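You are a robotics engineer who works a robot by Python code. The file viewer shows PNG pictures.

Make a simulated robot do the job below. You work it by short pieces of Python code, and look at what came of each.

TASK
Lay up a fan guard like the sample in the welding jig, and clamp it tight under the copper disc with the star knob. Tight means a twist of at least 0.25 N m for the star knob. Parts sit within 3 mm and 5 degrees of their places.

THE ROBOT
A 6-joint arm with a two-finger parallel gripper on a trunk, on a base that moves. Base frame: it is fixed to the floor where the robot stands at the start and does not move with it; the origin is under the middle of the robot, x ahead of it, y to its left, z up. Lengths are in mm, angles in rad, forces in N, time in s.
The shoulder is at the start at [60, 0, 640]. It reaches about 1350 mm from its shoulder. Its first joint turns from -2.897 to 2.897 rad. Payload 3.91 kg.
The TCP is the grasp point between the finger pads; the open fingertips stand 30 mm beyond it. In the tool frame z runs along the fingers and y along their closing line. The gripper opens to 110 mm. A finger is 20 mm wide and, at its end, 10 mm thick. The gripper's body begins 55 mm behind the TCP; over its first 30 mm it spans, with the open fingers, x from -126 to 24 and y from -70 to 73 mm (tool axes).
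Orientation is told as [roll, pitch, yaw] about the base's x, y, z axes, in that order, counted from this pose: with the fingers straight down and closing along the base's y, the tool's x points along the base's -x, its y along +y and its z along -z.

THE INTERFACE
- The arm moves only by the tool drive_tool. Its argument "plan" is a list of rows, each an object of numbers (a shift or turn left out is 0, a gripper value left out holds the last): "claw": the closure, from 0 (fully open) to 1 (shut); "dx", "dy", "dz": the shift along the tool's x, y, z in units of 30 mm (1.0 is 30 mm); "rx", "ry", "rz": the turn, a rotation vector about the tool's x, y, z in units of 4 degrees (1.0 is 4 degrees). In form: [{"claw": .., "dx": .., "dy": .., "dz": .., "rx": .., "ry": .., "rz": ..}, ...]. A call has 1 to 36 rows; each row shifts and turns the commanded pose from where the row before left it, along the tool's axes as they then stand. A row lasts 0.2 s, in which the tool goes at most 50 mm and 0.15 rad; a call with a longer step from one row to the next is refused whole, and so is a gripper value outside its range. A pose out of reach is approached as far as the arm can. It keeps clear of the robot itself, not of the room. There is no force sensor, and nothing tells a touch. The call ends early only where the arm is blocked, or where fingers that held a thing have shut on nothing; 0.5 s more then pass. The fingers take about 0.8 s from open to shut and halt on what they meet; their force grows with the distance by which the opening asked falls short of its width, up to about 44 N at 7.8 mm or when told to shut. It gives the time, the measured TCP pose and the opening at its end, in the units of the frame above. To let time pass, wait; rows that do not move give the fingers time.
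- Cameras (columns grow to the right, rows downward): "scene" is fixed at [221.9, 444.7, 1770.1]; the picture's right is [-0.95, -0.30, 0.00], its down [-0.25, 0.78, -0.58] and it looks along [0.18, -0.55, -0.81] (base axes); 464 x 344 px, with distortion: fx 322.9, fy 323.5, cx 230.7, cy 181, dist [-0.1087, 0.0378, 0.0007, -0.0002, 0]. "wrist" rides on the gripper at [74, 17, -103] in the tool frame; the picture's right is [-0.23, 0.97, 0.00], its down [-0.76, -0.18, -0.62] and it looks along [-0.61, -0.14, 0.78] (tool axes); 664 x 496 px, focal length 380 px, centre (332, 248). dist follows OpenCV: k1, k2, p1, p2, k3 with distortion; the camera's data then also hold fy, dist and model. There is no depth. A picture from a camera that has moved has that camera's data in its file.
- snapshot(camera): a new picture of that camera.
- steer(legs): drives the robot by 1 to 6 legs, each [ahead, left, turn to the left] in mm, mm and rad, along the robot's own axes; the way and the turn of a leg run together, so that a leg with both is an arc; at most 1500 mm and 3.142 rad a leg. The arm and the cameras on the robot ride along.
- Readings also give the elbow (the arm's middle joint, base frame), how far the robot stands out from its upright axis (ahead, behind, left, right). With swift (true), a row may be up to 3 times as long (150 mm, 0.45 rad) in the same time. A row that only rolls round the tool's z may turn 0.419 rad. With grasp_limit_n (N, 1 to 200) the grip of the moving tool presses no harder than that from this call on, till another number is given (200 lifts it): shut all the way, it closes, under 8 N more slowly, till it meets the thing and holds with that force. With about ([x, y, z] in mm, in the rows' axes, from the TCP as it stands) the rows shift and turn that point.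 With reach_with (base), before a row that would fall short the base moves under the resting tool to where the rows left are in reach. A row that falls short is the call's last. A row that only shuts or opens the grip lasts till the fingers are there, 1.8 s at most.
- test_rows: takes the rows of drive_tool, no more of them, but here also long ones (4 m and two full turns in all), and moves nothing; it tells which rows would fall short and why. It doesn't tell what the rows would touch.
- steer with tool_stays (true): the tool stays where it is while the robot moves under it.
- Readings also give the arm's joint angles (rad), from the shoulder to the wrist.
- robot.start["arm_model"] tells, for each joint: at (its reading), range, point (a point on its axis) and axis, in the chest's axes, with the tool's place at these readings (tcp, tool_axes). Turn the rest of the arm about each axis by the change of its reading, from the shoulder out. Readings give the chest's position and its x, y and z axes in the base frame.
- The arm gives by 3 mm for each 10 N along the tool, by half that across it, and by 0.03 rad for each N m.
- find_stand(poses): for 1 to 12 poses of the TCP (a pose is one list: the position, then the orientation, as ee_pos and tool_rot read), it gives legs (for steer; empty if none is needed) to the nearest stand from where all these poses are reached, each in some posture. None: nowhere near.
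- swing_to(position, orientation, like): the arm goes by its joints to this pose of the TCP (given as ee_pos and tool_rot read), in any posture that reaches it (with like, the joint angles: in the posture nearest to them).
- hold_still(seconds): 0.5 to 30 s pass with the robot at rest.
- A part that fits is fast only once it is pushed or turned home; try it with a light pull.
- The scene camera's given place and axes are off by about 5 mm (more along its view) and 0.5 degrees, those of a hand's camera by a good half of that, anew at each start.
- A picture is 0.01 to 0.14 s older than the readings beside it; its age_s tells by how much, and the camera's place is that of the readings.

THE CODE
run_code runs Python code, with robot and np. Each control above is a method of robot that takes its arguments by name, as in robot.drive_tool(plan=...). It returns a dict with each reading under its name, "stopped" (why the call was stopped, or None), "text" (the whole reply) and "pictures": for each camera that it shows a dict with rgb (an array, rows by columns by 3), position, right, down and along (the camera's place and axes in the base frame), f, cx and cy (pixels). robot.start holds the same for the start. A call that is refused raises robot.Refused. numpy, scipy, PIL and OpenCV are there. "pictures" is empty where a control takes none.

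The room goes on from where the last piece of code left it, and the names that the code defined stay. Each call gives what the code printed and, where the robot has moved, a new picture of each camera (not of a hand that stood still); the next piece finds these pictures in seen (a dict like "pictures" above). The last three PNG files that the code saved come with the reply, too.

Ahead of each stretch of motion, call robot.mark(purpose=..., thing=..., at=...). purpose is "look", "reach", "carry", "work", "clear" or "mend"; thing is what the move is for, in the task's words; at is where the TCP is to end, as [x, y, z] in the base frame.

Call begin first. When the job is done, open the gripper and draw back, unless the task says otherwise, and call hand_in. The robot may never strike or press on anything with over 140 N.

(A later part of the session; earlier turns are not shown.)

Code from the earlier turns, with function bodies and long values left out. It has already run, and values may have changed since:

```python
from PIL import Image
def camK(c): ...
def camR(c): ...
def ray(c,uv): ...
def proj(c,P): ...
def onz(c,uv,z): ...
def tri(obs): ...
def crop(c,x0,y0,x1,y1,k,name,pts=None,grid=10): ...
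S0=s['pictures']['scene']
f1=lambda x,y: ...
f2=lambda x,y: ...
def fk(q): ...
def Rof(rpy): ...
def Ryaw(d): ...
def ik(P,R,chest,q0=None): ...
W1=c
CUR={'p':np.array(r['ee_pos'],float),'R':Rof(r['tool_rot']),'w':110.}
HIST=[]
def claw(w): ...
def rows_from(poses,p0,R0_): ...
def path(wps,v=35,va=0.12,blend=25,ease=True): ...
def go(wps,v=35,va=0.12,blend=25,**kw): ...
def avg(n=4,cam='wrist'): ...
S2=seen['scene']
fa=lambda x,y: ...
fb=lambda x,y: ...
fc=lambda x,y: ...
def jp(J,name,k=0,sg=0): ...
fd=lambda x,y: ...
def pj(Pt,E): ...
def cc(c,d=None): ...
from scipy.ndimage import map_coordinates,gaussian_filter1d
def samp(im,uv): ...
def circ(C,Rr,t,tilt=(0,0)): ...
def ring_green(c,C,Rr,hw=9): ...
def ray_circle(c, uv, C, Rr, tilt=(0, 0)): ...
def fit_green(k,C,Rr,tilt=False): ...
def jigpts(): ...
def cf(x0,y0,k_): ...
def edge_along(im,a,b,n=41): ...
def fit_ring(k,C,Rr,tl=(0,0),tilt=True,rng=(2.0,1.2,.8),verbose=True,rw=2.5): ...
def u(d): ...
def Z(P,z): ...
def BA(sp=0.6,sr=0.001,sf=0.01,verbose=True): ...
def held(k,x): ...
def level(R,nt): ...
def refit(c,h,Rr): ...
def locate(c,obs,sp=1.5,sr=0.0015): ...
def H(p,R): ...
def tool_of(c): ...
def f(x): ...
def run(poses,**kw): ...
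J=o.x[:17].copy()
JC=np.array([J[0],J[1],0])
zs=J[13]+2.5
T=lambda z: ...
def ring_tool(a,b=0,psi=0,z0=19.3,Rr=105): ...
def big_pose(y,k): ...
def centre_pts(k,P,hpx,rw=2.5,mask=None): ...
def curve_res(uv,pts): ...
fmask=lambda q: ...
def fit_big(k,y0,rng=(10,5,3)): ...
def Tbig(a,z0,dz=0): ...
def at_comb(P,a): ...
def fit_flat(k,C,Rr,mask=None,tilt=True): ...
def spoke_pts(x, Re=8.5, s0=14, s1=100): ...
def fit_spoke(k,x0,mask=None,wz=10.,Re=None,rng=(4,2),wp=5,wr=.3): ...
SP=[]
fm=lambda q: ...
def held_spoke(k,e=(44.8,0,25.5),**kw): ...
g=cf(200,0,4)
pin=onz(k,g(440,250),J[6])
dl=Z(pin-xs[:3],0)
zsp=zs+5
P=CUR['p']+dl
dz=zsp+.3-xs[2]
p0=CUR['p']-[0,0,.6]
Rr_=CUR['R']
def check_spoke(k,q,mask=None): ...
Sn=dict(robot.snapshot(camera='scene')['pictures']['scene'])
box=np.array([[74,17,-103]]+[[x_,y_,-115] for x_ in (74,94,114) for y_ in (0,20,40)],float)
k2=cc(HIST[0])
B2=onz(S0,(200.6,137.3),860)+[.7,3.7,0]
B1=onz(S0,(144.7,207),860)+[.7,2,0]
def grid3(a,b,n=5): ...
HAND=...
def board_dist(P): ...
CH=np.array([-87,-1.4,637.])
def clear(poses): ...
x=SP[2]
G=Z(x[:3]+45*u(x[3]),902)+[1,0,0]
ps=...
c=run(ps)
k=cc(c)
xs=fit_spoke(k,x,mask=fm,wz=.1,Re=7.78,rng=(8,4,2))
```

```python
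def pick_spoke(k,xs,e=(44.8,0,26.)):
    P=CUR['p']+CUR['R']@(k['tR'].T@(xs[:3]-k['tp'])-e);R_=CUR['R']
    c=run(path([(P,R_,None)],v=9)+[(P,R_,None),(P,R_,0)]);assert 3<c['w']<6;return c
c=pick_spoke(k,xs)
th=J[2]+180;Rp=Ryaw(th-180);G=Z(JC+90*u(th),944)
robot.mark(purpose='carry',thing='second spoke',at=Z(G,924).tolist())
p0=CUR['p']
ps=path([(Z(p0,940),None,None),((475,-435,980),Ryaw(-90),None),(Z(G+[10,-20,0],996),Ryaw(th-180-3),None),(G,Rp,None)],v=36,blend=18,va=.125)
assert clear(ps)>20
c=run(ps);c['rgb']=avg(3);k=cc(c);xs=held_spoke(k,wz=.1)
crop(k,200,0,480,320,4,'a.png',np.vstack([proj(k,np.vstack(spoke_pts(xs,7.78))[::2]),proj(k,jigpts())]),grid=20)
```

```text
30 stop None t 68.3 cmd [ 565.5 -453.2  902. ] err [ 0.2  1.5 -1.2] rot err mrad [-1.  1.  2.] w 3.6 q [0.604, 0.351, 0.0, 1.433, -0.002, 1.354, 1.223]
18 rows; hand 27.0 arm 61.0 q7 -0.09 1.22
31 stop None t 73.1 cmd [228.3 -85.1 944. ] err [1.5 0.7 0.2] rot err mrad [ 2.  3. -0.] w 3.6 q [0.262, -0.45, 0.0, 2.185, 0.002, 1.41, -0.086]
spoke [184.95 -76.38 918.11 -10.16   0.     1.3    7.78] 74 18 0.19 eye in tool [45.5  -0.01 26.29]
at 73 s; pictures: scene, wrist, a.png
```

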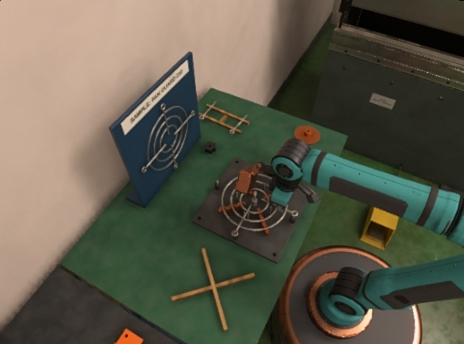

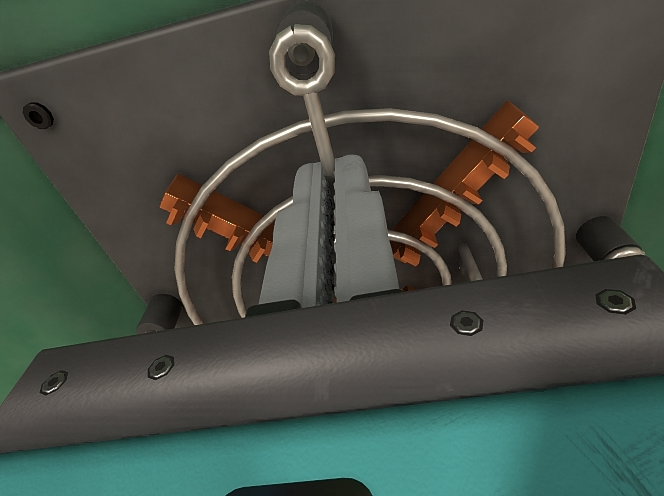

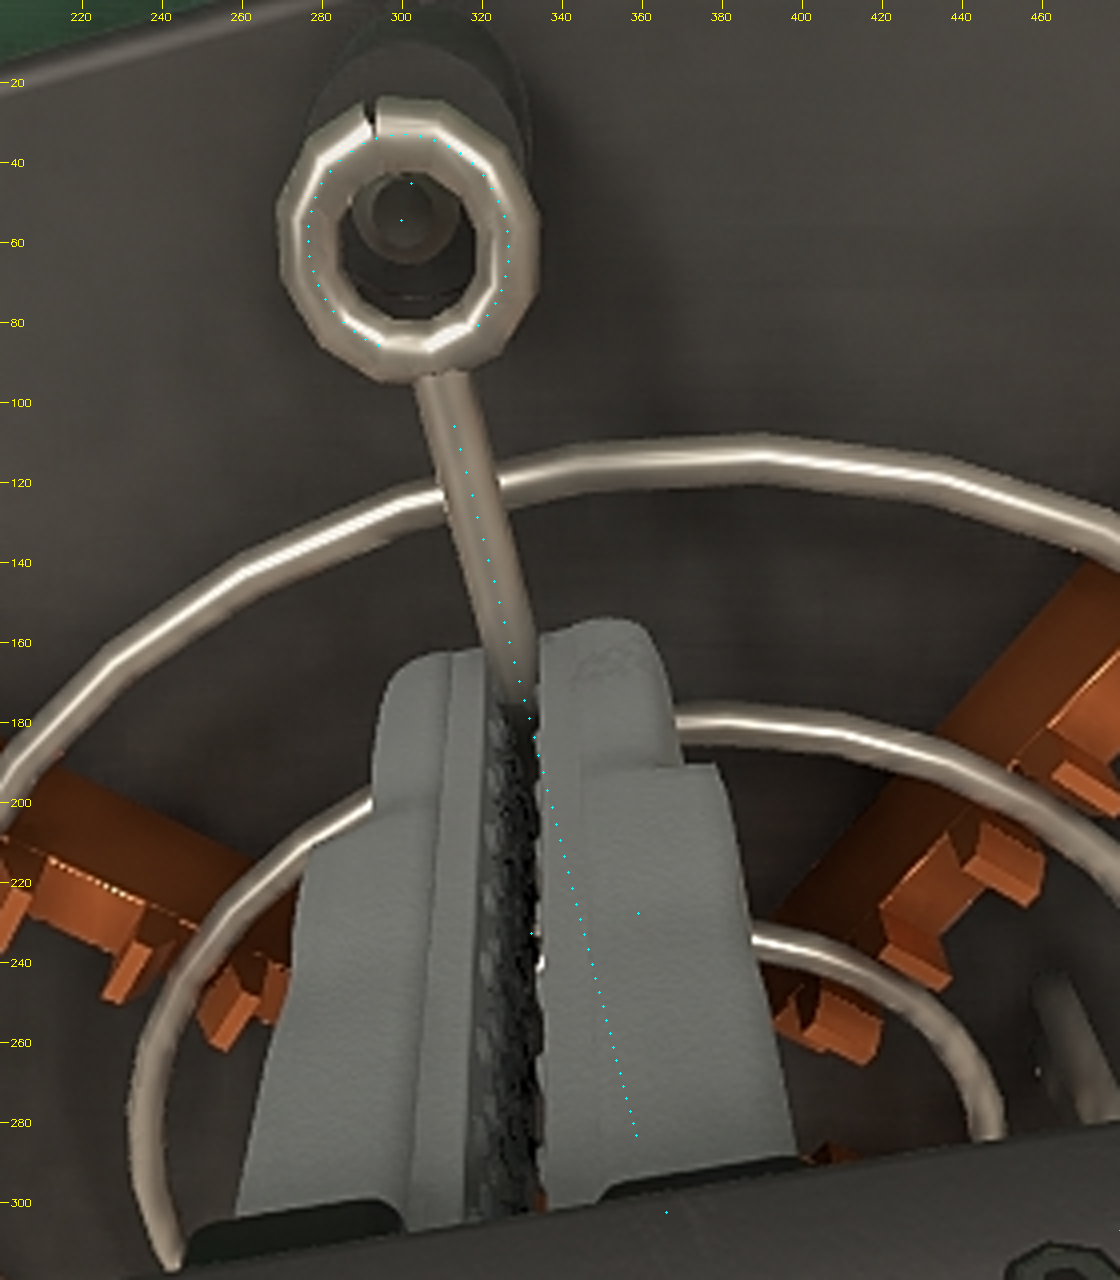

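```python
def lower_spoke(k,xs,uv):
    pin=onz(k,uv,J[6]);dl=Z(pin-xs[:3],0);print('pin',pin,dl)
    P=CUR['p']+dl;dz=zsp-xs[2]
    c=go([(P+[0,0,-4],None,None),(P+[0,0,dz],None,None)],v=7,blend=2)
    c['rgb']=avg(3);k=cc(c);xs=held_spoke(k,wz=.1);fit_flat(k,Z(JC,zs),105,mask=fmask)
    return c
c=lower_spoke(k,xs,cf(200,0,4)(403,213))
```

```text
pin [183.886 -76.856 910.027] [-1.068 -0.48   0.   ]
32 stop None t 74.2 cmd [227.2 -85.6 923.3] err [1.  0.5 1.1] rot err mrad [ 2.  3. -1.] w 3.6 q [0.265, -0.452, 0.0, 2.222, 0.002, 1.374, -0.087]
spoke [183.4  -77.05 898.04 -10.22   0.     1.52   7.78] 70 17 0.2 eye in tool [45.46  0.01 26.52]
ring 105 [ 316.5 -100.9  892.8] tilt [ 0.01 -0.08] 137 0.3
at 74 s; pictures: scene, wrist
```

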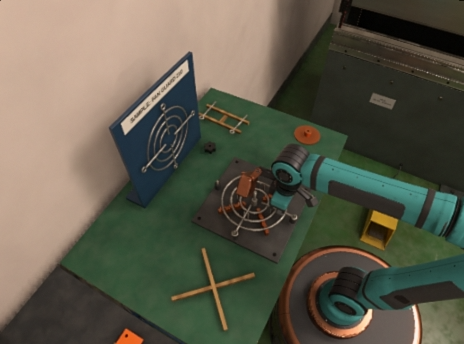

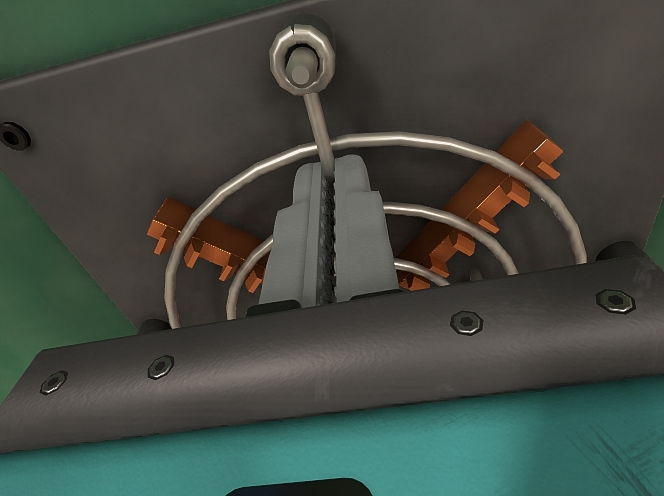

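```python
def release_spoke(name,w=30):
    robot.mark(purpose='clear',thing=name,at=Z(CUR['p'],992).tolist())
    p0=CUR['p'].copy();R_=CUR['R'];CUR['w']=14
    c=run([(p0,R_,14)]+path([(Z(p0,945),None,14),(Z(p0,992),None,w)],v=28,blend=5));c['rgb']=avg(3);return c
c=release_spoke('second spoke');k=cc(c);x_=check_spoke(k,2);Image.fromarray(c['rgb']).save('a.png')
x=SP[3];G=Z(x[:3]+45*u(x[3]),902)+[-.3,-1.2,0]
ps=path([((475,-452,980),Ryaw(-95),22),((560,-472,958),Ryaw(x[3]),17),(Z(G+[-5,-2,0],945),None,None),(Z(G,925),None,None),(Z(G,914),None,None)],v=36,blend=15,va=.125)
assert clear(ps)>20
robot.mark(purpose='reach',thing='third spoke',at=G.tolist())
c=run(ps);c['rgb']=avg(3);k=cc(c)
xs=fit_spoke(k,x,mask=fm,wz=.1,Re=7.78,rng=(8,4,2))
```

```text
33 stop None t 75.8 cmd [227.2 -85.6 992. ] err [ 0.8 -0.5 -0.4] rot err mrad [ 1.  3. -0.] w 30.3 q [0.267, -0.457, 0.0, 2.103, 0.002, 1.499, -0.089]
spoke [183.83 -77.39 897.3  -10.1   -0.     1.61   7.78] 69 86 0.2 eye in tool [44.74  0.69 94.43]
19 rows; hand 42.0 arm 46.0 q7 -0.06 1.19
34 stop None t 80.8 cmd [ 613.6 -467.1  914. ] err [-0.4  0.6  1.3] rot err mrad [-1. -2.  2.] w 17.5 q [0.588, 0.431, 0.0, 1.285, 0.0, 1.417, 1.187]
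spoke [ 623.31 -421.45  875.67 -101.84    0.01   -0.32    7.78] 76 55 0.2 eye in tool [46.17  0.86 39.57]
at 81 s; pictures: scene, wrist, a.png
```

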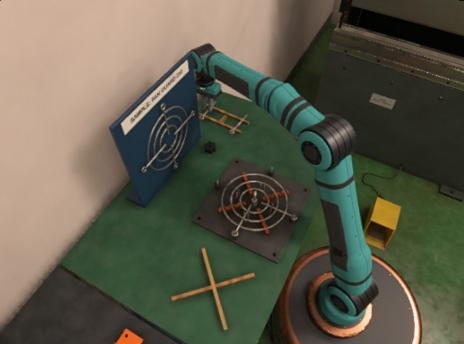

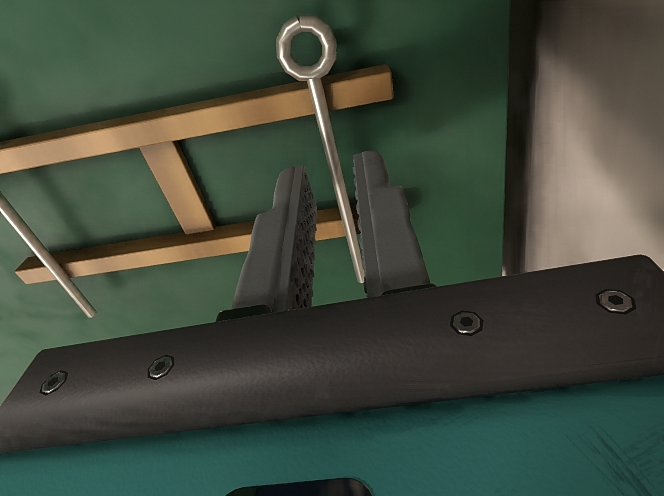

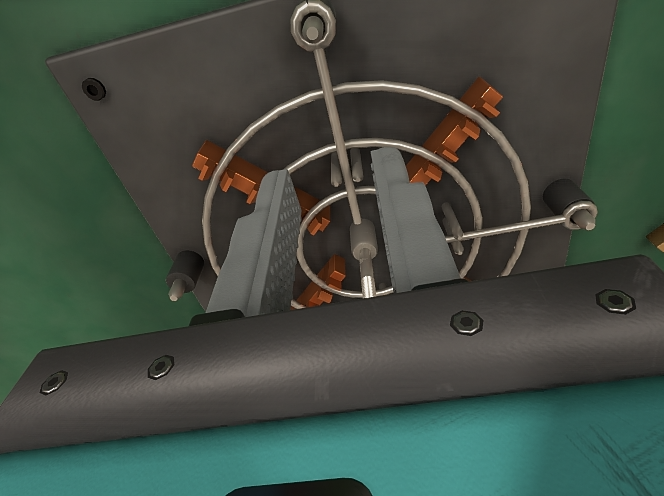

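```python
c=pick_spoke(k,xs)
th=J[2]+270;Rp=Ryaw(th-180);G=Z(JC+90*u(th),944)
robot.mark(purpose='carry',thing='third spoke',at=Z(G,924).tolist())
p0=CUR['p']
ps=path([(Z(p0,940),None,None),((555,-470,960),Ryaw(-95),None),((470,-440,980),Ryaw(-60),None),((380,-320,996),Ryaw(10),None),(Z(G+[6,-10,0],990),Ryaw(th-180-6),None),(G,Rp,None)],v=36,blend=18,va=.135)
assert clear(ps)>20
c=run(ps);c['rgb']=avg(3);k=cc(c);xs=held_spoke(k,wz=.1)
crop(k,200,0,480,320,4,'a.png',np.vstack([proj(k,np.vstack(spoke_pts(xs,7.78))[::2]),proj(k,jigpts())]),grid=20)
```

```text
35 stop None t 82.2 cmd [ 614.7 -465.9  900.4] err [-0.1  0.1  0. ] rot err mrad [-1.  1.  2.] w 3.4 q [0.585, 0.436, 0.0, 1.304, 0.0, 1.396, 1.189]
27 rows; hand 39.0 arm 45.0 q7 -1.85 1.19
36 stop None t 88.8 cmd [ 301.  -189.6  944. ] err [-0.2 -1.8  1.7] rot err mrad [-2.  1. -5.] w 3.4 q [0.456, -0.267, 0.0, 2.054, -0.002, 1.354, -1.845]
spoke [ 292.62 -235.97  919.75   79.75   -0.      6.84    7.78] 76 18 0.2 eye in tool [45.29  0.   26.06]
at 89 s; pictures: scene, wrist, a.png
```

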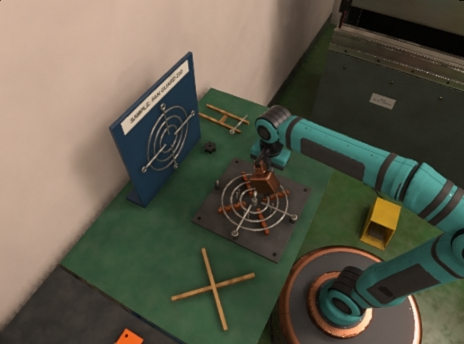

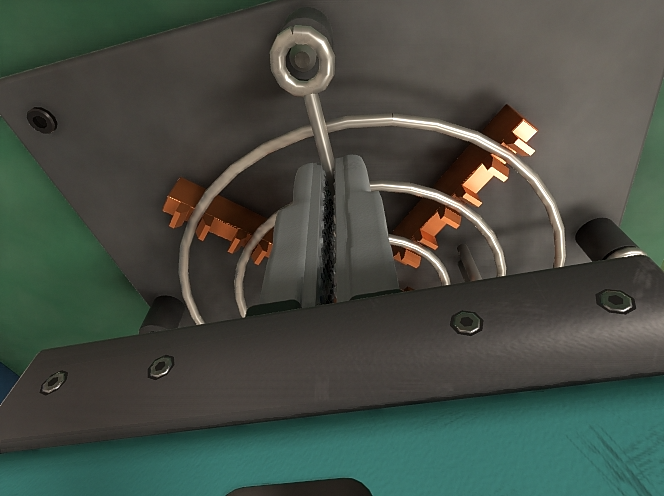

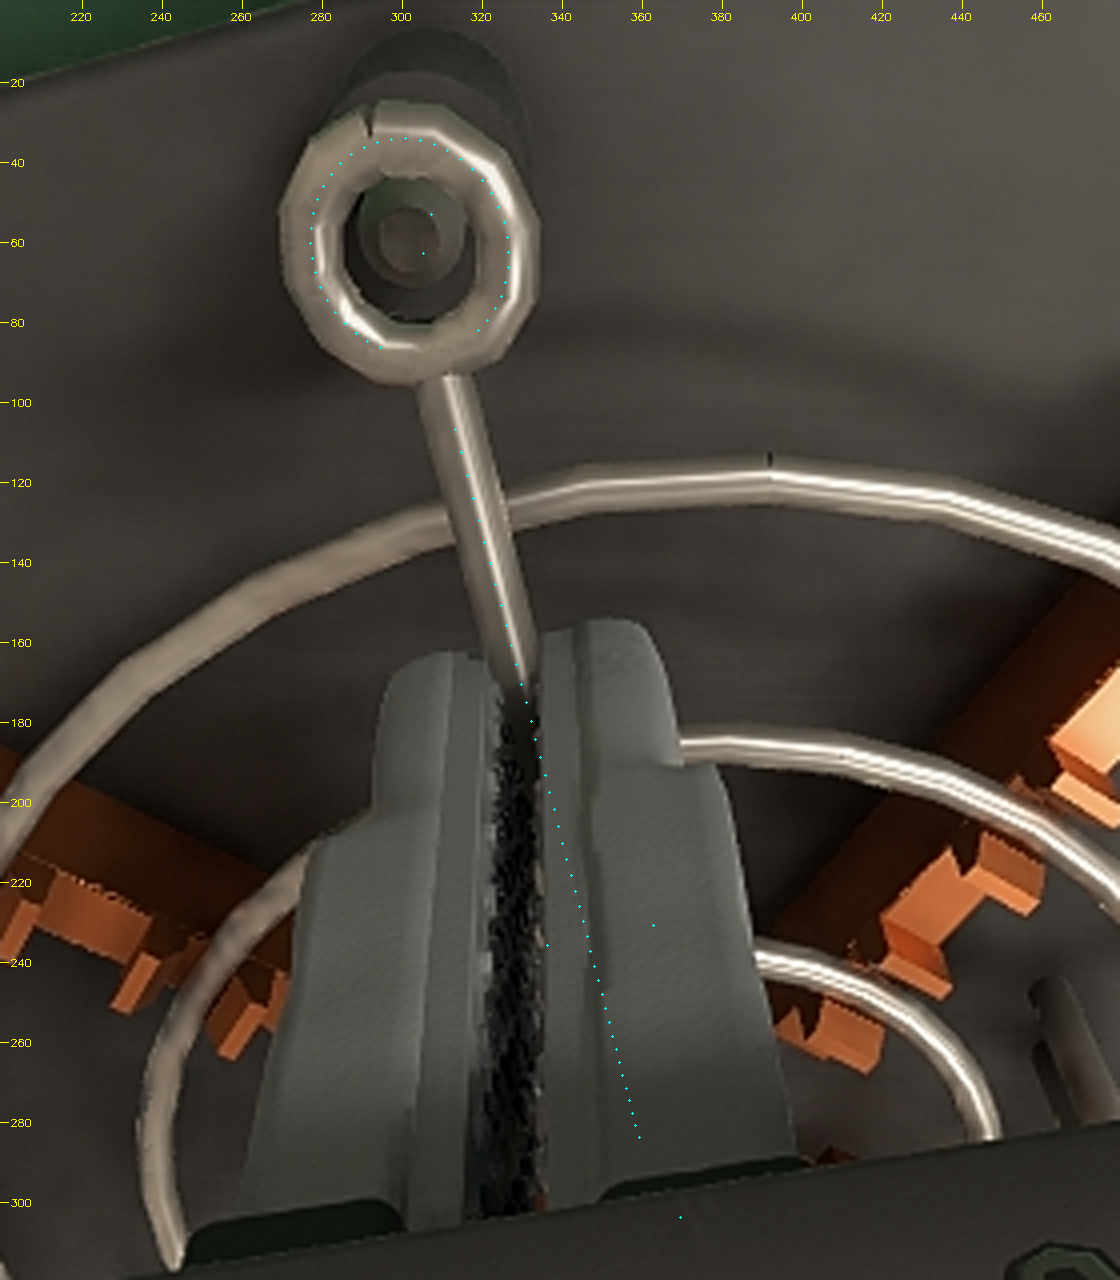

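```python
xf=fit_flat(k,Z(JC,zs),105,mask=fmask,tilt=False)
xs[2]-=np.clip(xf[2]-zs,-1.5,1.5)*.7
c=lower_spoke(k,xs,cf(200,0,4)(409,239))
```

```text
ring 105 [ 317.  -102.3  893.3] tilt [-0. -0.] 166 0.28
pin [ 293.695 -235.055  910.027] [1.079 0.912 0.   ]
37 stop None t 90.0 cmd [ 302.1 -188.7  922.3] err [-0.1 -0.1  1.6] rot err mrad [-7.  4. -5.] w 3.4 q [0.447, -0.258, 0.0, 2.087, -0.009, 1.312, -1.833]
spoke [ 293.97 -233.06  895.76   79.52    0.01    2.82    7.78] 73 17 0.24 eye in tool [44.8  -0.18 28.48]
ring 105 [ 316.4 -101.1  893. ] tilt [ 0.27 -0.07] 137 0.3
at 90 s; pictures: scene, wrist
```

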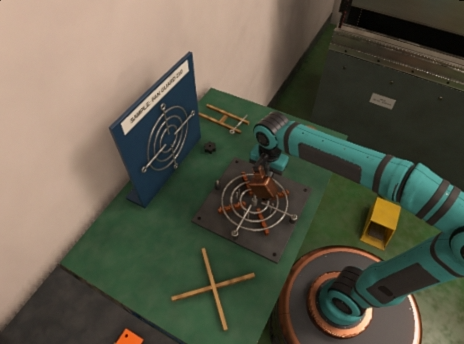

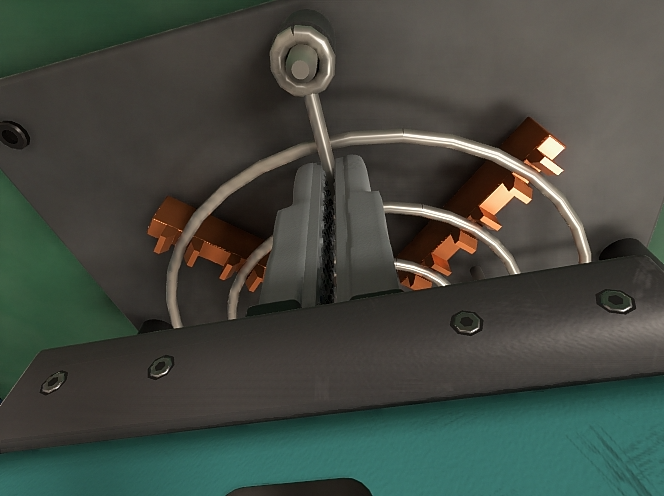

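```python
c=release_spoke('third spoke',40);k=cc(c);x_=check_spoke(k,3);Image.fromarray(c['rgb']).save('a.png')
x=SP[0];G=Z(x[:3]+45*u(x[3]),902)
ps=path([(Z(G+[-25,35,0],965),Ryaw(x[3]+180),44),(Z(G,935),None,None),(Z(G,912),None,None)],v=36,blend=15,va=.125)
assert clear(ps)>20
robot.mark(purpose='reach',thing='fourth spoke',at=G.tolist())
c=run(ps);c['rgb']=avg(3);k=cc(c)
x0=x.copy();x0[2]=875.3
xs=fit_spoke(k,x0,wz=10,Re=7.78,rng=(6,3,2))
crop(k,240,0,480,320,4,'b.png',np.vstack([proj(k,np.vstack(spoke_pts(xs,7.78,s1=112))[::2])]),grid=20)
```

```text
38 stop None t 91.7 cmd [ 302.1 -188.7  992. ] err [ 0.1 -0.3  0.1] rot err mrad [ 5.  0. -5.] w 40.3 q [0.45, -0.272, 0.0, 1.972, 0.003, 1.442, -1.84]
spoke [ 293.7  -234.12  896.4    79.69    0.      0.25    7.78] 55 81 0.21 eye in tool [46.36  0.05 95.53]
11 rows; hand 38.0 arm 100.0 q7 -1.95 -1.86
39 stop None t 95.0 cmd [ 472.1 -428.8  912. ] err [-0.9  0.8 -0.5] rot err mrad [1. 5. 1.] w 43.5 q [0.653, 0.197, 0.0, 1.627, 0.0, 1.319, -1.946]
spoke [ 483.42 -386.67  875.3  -105.92    0.01    0.72    7.78] 76 86 0.03 eye in tool [-43.13  -0.57  36.17]
at 95 s; pictures: scene, wrist, a.png, b.png
```

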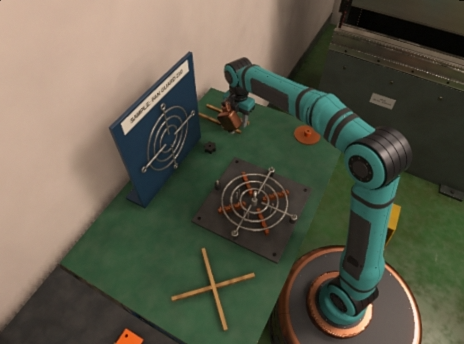

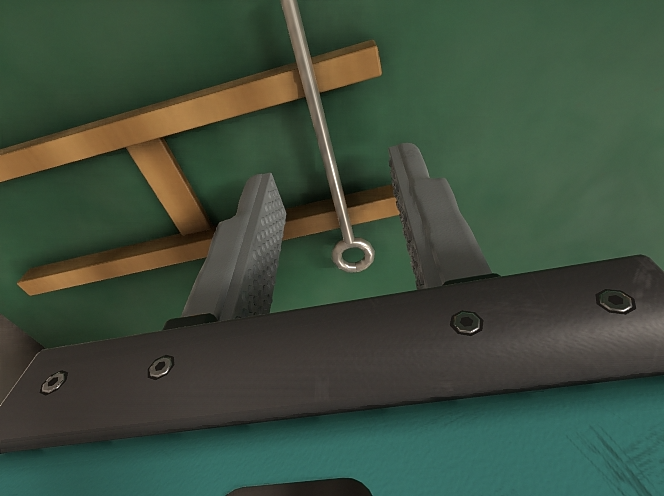

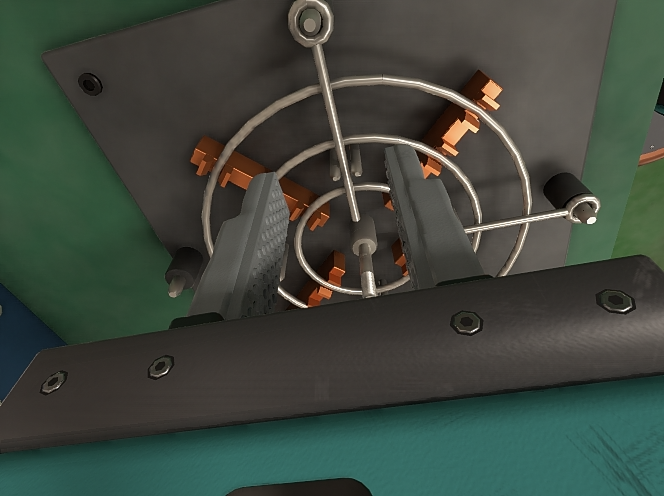

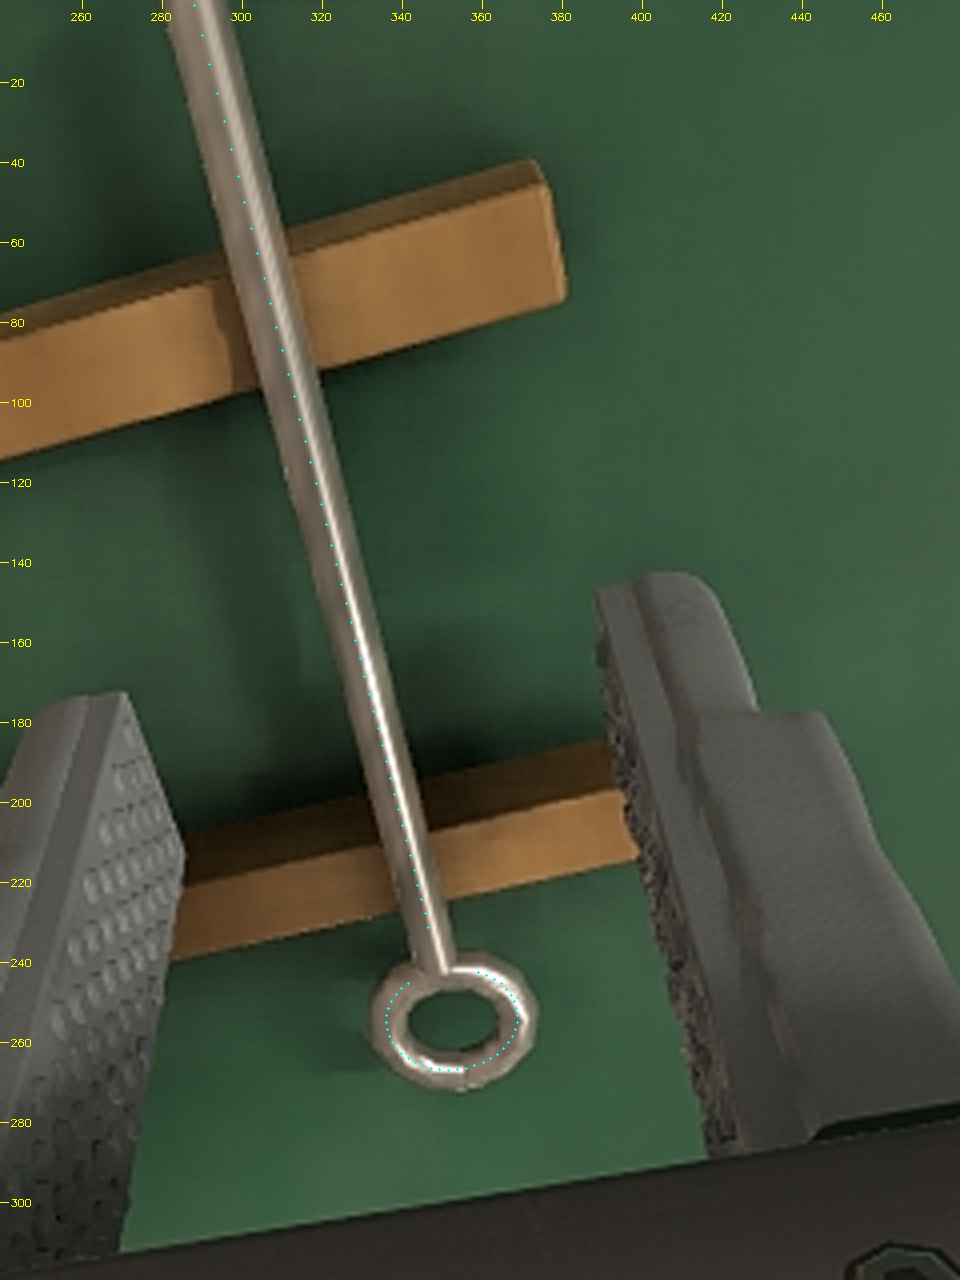

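```python
def rail_edges(k,x,z,offs):
    out=[]
    for o_ in offs:
        s_=np.arange(5,95,.1);P=Z(x[:3],z-2.5)+np.outer(s_,u(x[3]))+o_*u(-14.0)
        v=samp(k['rgb'],proj(k,P));lum=v[:,0];gr=gaussian_filter1d(lum,4,order=1)
        out.append([s_[(m:=np.where(abs(s_-e)<2.5)[0])[np.argmax(sg*gr[m])]] for e,sg in((14.6,1),(24.6,-1),(74.4,1),(84.4,-1))])
    return np.array(out)
for i,z in ((23,876),(23,875),(24,875),(29,875),(39,875.3),(39,874.3)):
    k_=cc(HIST[i]);x0=SP[0].copy();x0[2]=z;x_=fit_spoke(k_,x0,Re=7.78,rng=(6,3,2),mask=(lambda q:q[:,1]>250) if i==24 else None)
    e=rail_edges(k_,x_,z,(-12,-9,9,12));print(i,z,np.median(e,0),e.std(0))
```

```text
spoke [ 484.51 -385.56  876.   -105.98    0.      0.3     7.78] 76 86 0.0 eye in tool [ 20.9  -23.91  93.96]
23 876 [14.95 24.5  74.75 84.25] [0.083 0.043 0.05  0.083]
spoke [ 484.26 -385.75  875.   -105.99    0.     -0.45    7.78] 76 86 0.01 eye in tool [ 20.66 -24.1   94.96]
23 875 [15.05 24.7  75.15 84.75] [0.083 0.043 0.05  0.112]
spoke [ 484.56 -386.29  875.   -105.9    -0.01    0.21    7.78] 76 54 0.19 eye in tool [ 47.51 -46.69  25.97]
24 875 [15.   24.4  74.6  84.85] [0.071 0.043 0.817 1.226]
spoke [ 484.89 -385.3   875.   -106.09   -0.01    0.21    7.78] 76 86 0.2 eye in tool [ 41.97 -95.87  37.63]
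29 875 [15.1  24.5  74.7  83.95] [0.043 0.043 0.071 0.05 ]
spoke [ 483.42 -386.67  875.3  -105.92    0.01    0.72    7.78] 76 86 0.03 eye in tool [-43.13  -0.57  36.17]
39 875.3 [15.35 24.8  74.85 84.5 ] [0.05  0.071 0.05  0.071]
spoke [ 483.77 -385.86  874.31 -105.92    0.02    1.06    7.78] 76 86 0.12 eye in tool [-44.02  -0.69  37.17]
39 874.3 [15.5  25.1  75.45 85.15] [0.1   0.109 0.05  0.083]
at 95 s; pictures: none, as the robot has not moved
```

```python
xs=x_
P=CUR['p']+CUR['R']@(np.array([-44,-.7,37.2])-[-45,0,26]);R_=CUR['R']
c=run(path([(P,R_,30)],v=9))
k=cc(c);x0=SP[0].copy()
for it in range(3):
    x_=fit_spoke(k,x0,Re=7.78,rng=(6,3,2));e=np.median(rail_edges(k,x_,x_[2],(-6,-5,6,8)),0);pitch=(e[2]+e[3]-e[0]-e[1])/2;print(e,pitch)
    x0=x_.copy();x0[2]=k['position'][2]-(k['position'][2]-x_[2])*60/pitch
e4=k['tR'].T@(x_[:3]-k['tp']);Image.fromarray(c['rgb']).save('b.png')
assert abs(e4[2]-26)<2 and abs(e4[0]+45)<2
c=run([(P,R_,0)]);assert 3<c['w']<6
th=J[2];Rp=Ryaw(th);G=Z(JC+90*u(th),944)
robot.mark(purpose='carry',thing='fourth spoke',at=Z(G,924).tolist())
p0=CUR['p']
ps=path([(Z(p0,940),None,None),((430,-350,985),Ryaw(55),None),(Z(G+[0,-15,0],990),Ryaw(th+4),None),(G,Rp,None)],v=36,blend=18,va=.13)
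assert clear(ps)>20
c=run(ps);c['rgb']=avg(3);k=cc(c)
crop(k,100,0,664,330,2,'a.png',proj(k,jigpts()),grid=20)
```

```text
40 stop None t 96.2 cmd [ 472.5 -430.   900.8] err [-1.1  0.8  0.2] rot err mrad [ 7. -1. -9.] w 29.6 q [0.656, 0.201, 0.0, 1.641, 0.007, 1.299, -1.943]
spoke [ 483.33 -386.79  876.   -106.01   -0.02    0.59    7.78] 76 86 0.02 eye in tool [-43.85   0.62  25.32]
[15.3  24.8  74.75 84.3 ] 59.47499999999978
spoke [ 483.73 -385.84  874.89 -106.     -0.02    0.88    7.78] 76 86 0.01 eye in tool [-44.87   0.51  26.44]
[15.5 25.  75.4 85.1] 59.99999999999978
spoke [ 483.73 -385.85  874.89 -106.     -0.01    0.94    7.78] 76 86 0.01 eye in tool [-44.86   0.51  26.43]
[15.5 25.  75.4 85.1] 59.99999999999978
41 stop None t 96.8 cmd [ 472.5 -430.   900.8] err [-1.4  0.9 -0.1] rot err mrad [-1. -4. -7.] w 3.2 q [0.654, 0.199, 0.0, 1.644, 0.002, 1.292, -1.941]
15 rows; hand 36.0 arm 97.0 q7 -1.95 -0.06
42 stop None t 100.3 cmd [ 405.5 -116.9  944. ] err [-0.1  0.3  1.3] rot err mrad [ 5.  3. -5.] w 3.2 q [0.234, -0.138, 0.0, 1.944, 0.005, 1.339, -0.052]
at 100 s; pictures: scene, wrist, b.png, a.png
```

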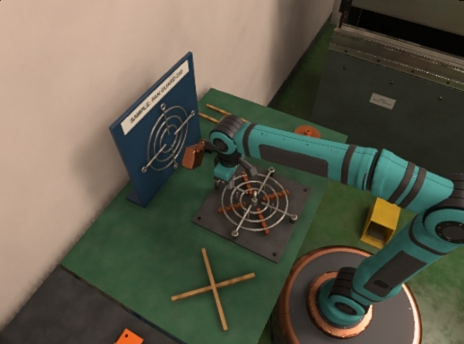

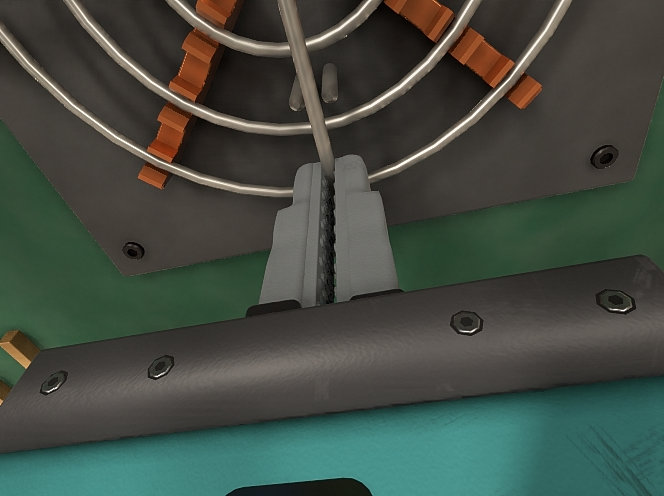

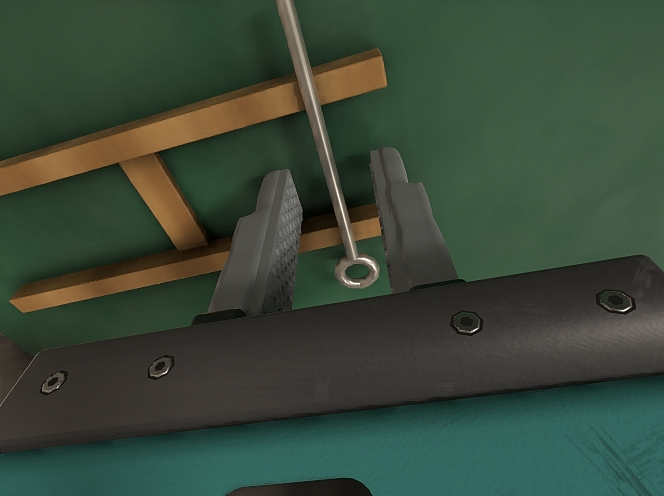

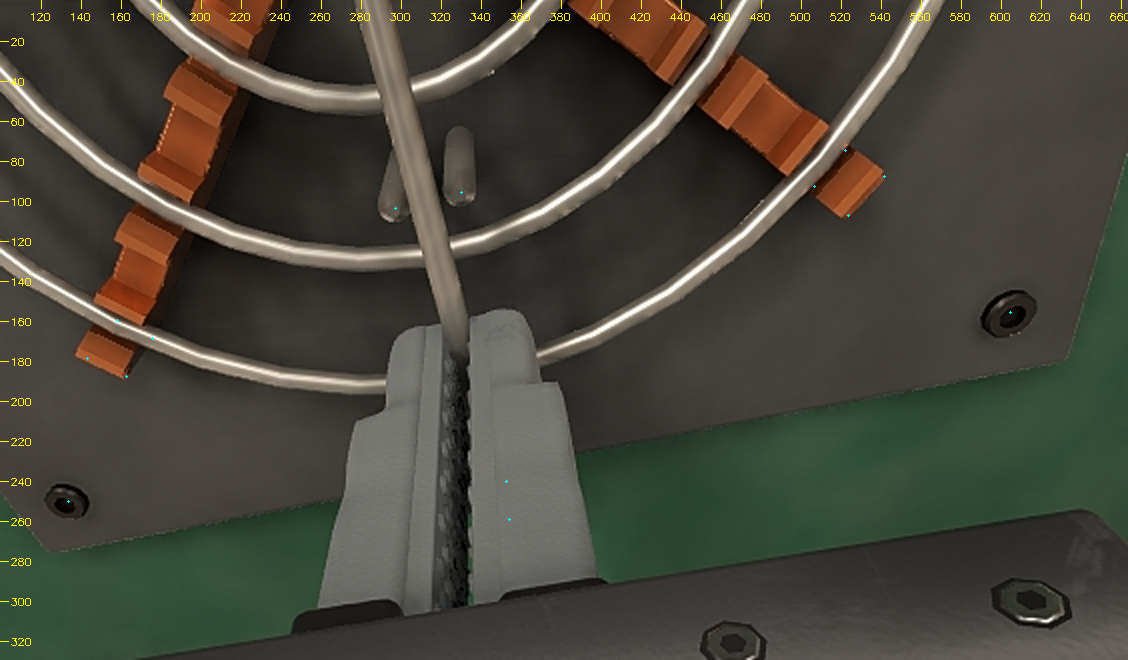

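```python
g=cf(100,0,2)
d=locate(c,[(('scr',3),g(67,502)),(('scr',0),g(1010,315)),(('g',0,-1),g(393,213)),(('g',0,1),g(460,198)),(('ct',0,1),g(886,177)),(('ct',0,-1),g(846,219))])
k=cc(c,d)
for Rr in (45,75,105): fit_flat(k,Z(JC,zs),Rr,mask=fmask,tilt=False)
eye=k['tp']+k['tR']@[e4[0],0,e4[2]];dl=Z(jp(J,'post',0)-eye,0);yaw=np.degrees(np.arctan2(*(-k['tR'][:2,0])[::-1]));print(eye,dl,yaw,J[2])
assert np.linalg.norm(dl)<3
P=CUR['p']+dl;dz=zsp-eye[2]
c=go([(P+[0,0,-4],Ryaw(2*J[2]-yaw),None),(P+[0,0,dz],None,None)],v=6,blend=2)
c['rgb']=avg(3);k=cc(c)
for Rr in (45,75,105): x_=fit_flat(k,Z(JC,zs),Rr,mask=fmask,tilt=False);print(k['tR'].T@(x_[:3]-k['tp']))
kk=dict(k);kk['rgb']=np.dstack([HIST[-2]['rgb'][...,0],c['rgb'][...,0],c['rgb'][...,0]])
crop(kk,240,0,420,200,5,'b.png',grid=20)
```

```text
pose corr [-0.457  0.508 -0.718] [-1.31  -2.186 -0.725] res [ 0.2  0.7  0.1 -0.   0.1 -0.3 -0.1 -0.9 -1.   1.1  0.9 -0.4]
ring 45 [ 316.4 -100.   892.7] tilt [-0. -0.] 86 0.13
ring 75 [ 316.3 -100.4  892.4] tilt [-0.  0.] 127 0.17
ring 105 [ 316.  -101.   892.4] tilt [ 0. -0.] 101 0.29
[ 448.99  -124.13   918.059] [ 0.507 -0.644  0.   ] -10.510215011103103 -10.15914110651145
43 stop None t 101.6 cmd [ 406.  -117.5  923.4] err [-0.9  1.4  1.8] rot err mrad [ 4.  5. -5.] w 3.2 q [0.232, -0.131, 0.0, 1.974, 0.003, 1.302, -0.059]
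ring 45 [316.2 -99.8 893.5] tilt [ 0. -0.] 88 0.11
[90.182  0.445 32.194]
ring 75 [ 316.1 -100.1  893.2] tilt [-0.  0.] 131 0.21
[90.246  0.067 32.504]
ring 105 [ 315.6 -100.5  893.5] tilt [ 0. -0.] 96 0.27
[90.673 -0.421 32.198]
at 102 s; pictures: scene, wrist, b.png
```

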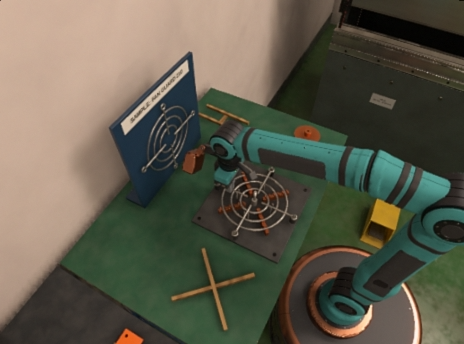

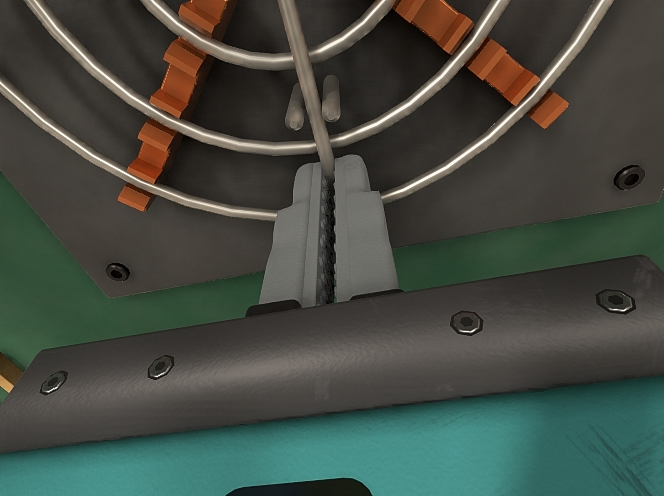

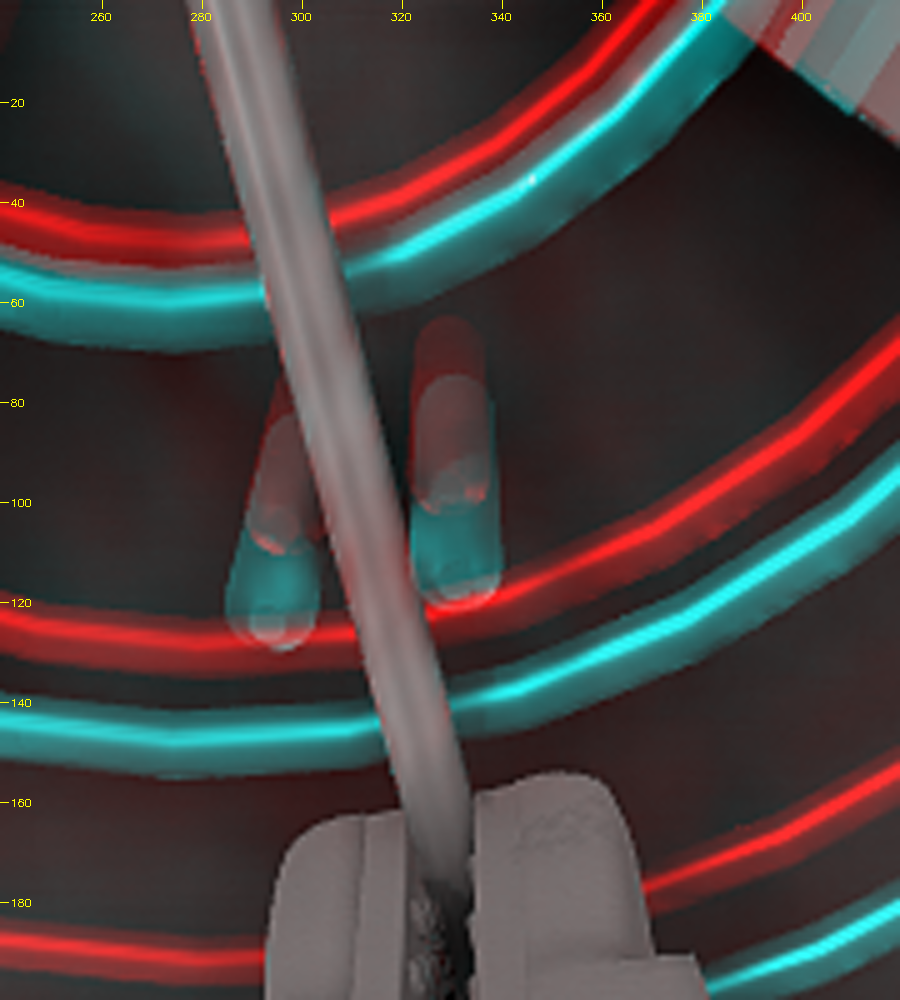

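```python
c=release_spoke('fourth spoke',50);k=cc(c);x_=check_spoke(k,0)
crop(HIST[22],40,250,190,350,7,'a.png');crop(W1,385,45,505,160,8,'b.png');crop(HIST[19],15,215,135,300,8,'c.png')
```

```text
44 stop None t 103.5 cmd [ 406.  -117.5  992. ] err [-0.   0.5  1.8] rot err mrad [ 6. -2. -4.] w 50.2 q [0.236, -0.148, 0.0, 1.862, 0.007, 1.424, -0.061]
spoke [ 450.86 -124.3   897.64 -190.03    0.01    1.01    7.78] 74 84 0.18 eye in tool [-45.41   0.04  96.18]
at 103 s; pictures: scene, wrist, a.png, b.png, c.png
```

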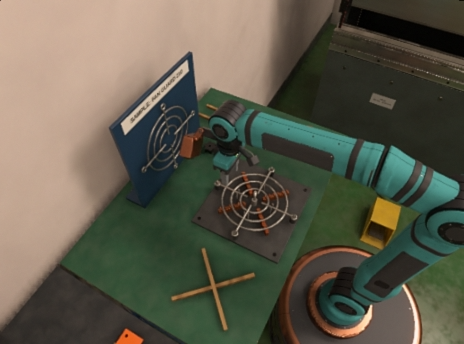

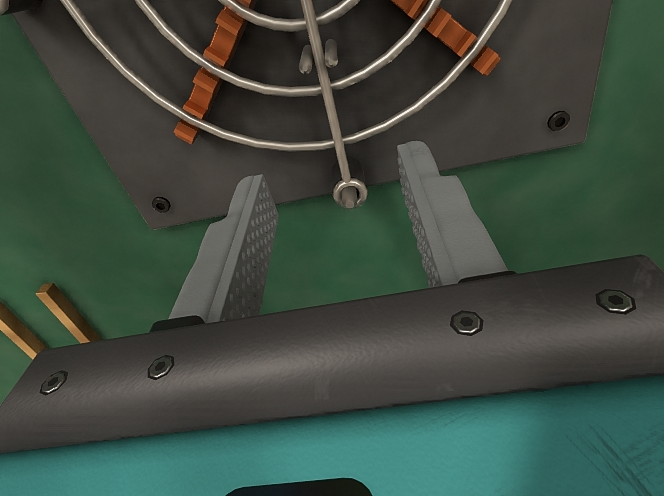

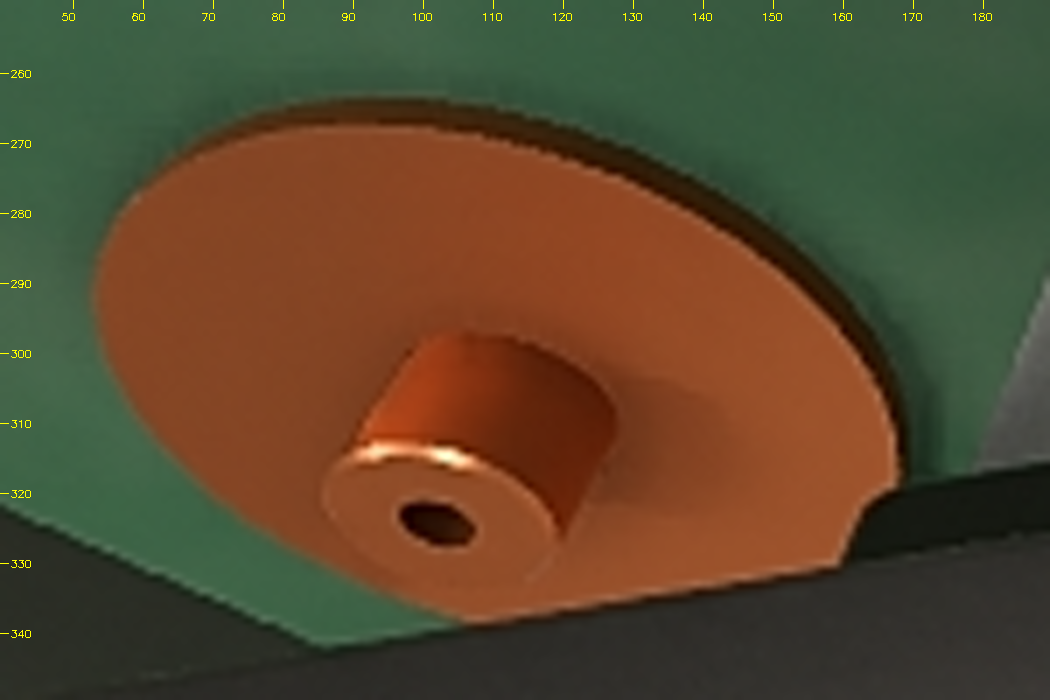

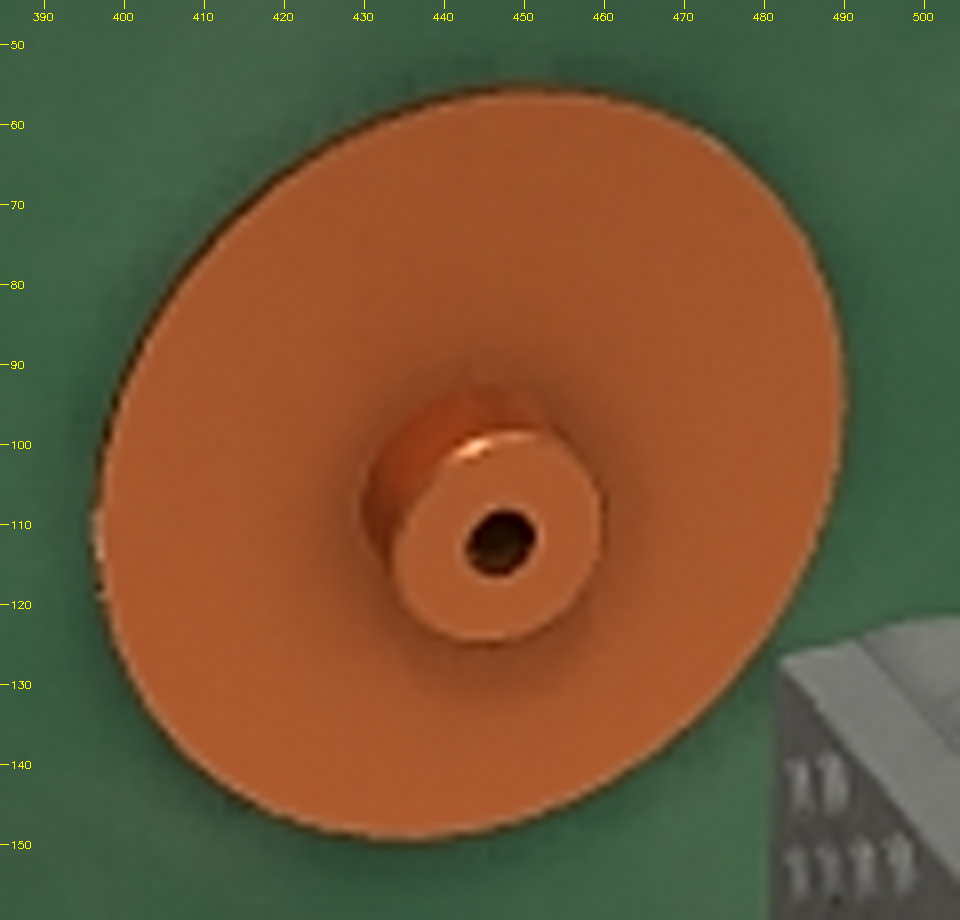

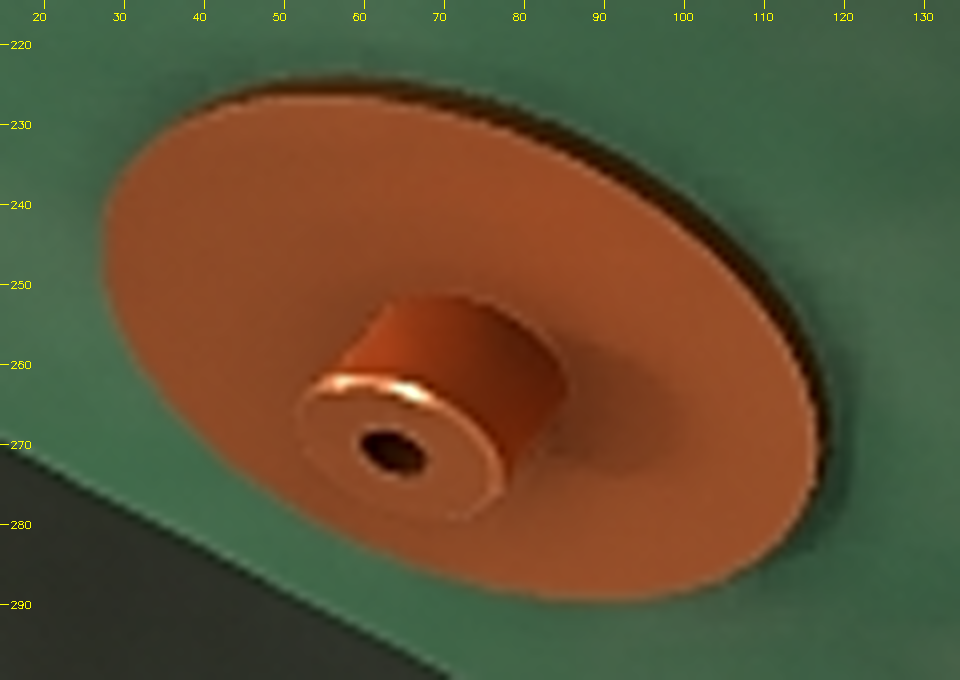

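```python
ga,gb,gc=cf(40,250,7),cf(385,45,8),cf(15,215,8)
ka,kb,kc=cc(HIST[22]),cc(W1),cc(HIST[19])
DT,res=tri([(ka,ga(437,524)),(kb,gb(500,542)),(kc,gc(393,453))]);print(DT,res)
def circfit(P):
    A=np.c_[2*P[:,:2],np.ones(len(P))];x=np.linalg.lstsq(A,(P[:,:2]**2).sum(1),rcond=None)[0];return x[:2],np.sqrt(x[2]+x[:2]@x[:2])
print('bore',circfit(onz(kb,[gb(465,548),gb(537,537),gb(505,508),gb(495,577)],DT[2])))
print('boss',circfit(onz(kb,[gb(390,555),gb(607,520),gb(510,424),gb(485,647)],DT[2])))
for z in (858,862,866):
    print(z,circfit(onz(kb,[gb(104,530),gb(845,395),gb(540,90),gb(410,841),gb(750,178),gb(185,745)],z)),circfit(onz(kc,[gc(102,245),gc(320,95),gc(818,435),gc(600,601),gc(300,507),gc(660,206)],z)),circfit(onz(ka,[ga(92,290),ga(360,123),ga(900,465),ga(250,525),ga(700,215)],z)))
print('thick',[ (z,np.linalg.norm(onz(ka,ga(400,97),z)[:2]-DT[:2])) for z in (856,858,860)],[ (z,np.linalg.norm(onz(ka,ga(380,124),z)[:2]-DT[:2])) for z in (860,862,864)])
k6=cc(HIST[6]);st=jp(J,'stud')
for v,z,w in ((1150,942,117),(1060,932,110),(945,920,101),(900,915,100),(790,898,88)):
    dep=(Z(st,z)-k6['position'])@k6['along'];print(z,(proj(k6,Z(st,z)-4*u(-32.6))[1]+.5)*4,w/4*dep/380.4)
```

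```text
[ 204.108 -469.504  885.576] [array([ 0.4, -0.2]), array([ 0. , -0.1]), array([-0.2,  0.2])]
bore (array([ 204.361, -469.43 ]), np.float64(4.5856420780958365))
boss (array([ 203.65 , -469.774]), np.float64(14.302011055864781))
858 (array([ 207.887, -467.403]), np.float64(50.658148709025575)) (array([ 203.373, -477.645]), np.float64(50.95899309420261)) (array([ 203.415, -480.536]), np.float64(51.88653915065784))
862 (array([ 206.322, -468.244]), np.float64(50.18402590705576)) (array([ 204.158, -472.754]), np.float64(50.38774540222147)) (array([ 203.73, -475.  ]), np.float64(51.050979040536255))
866 (array([ 204.758, -469.084]), np.float64(49.70990310508964)) (array([ 204.942, -467.863]), np.float64(49.81649771023763)) (array([ 204.046, -469.465]), np.float64(50.21541893041887))
thick [(856, np.float64(45.720692707713376)), (858, np.float64(47.44358931616098)), (860, np.float64(49.22232526120108))] [(860, np.float64(44.830654919027715)), (862, np.float64(46.55474110511249)), (864, np.float64(48.340545772477306))]
942 1100.4978425526558 7.858619674580652
932 1003.4783784430057 7.949782597890123
920 904.0783228915486 7.917836877146809
915 867.1906883910035 8.094595520799594
898 757.771840490915 7.886662038295188
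at 103 s; pictures: none, as the robot has not moved
```

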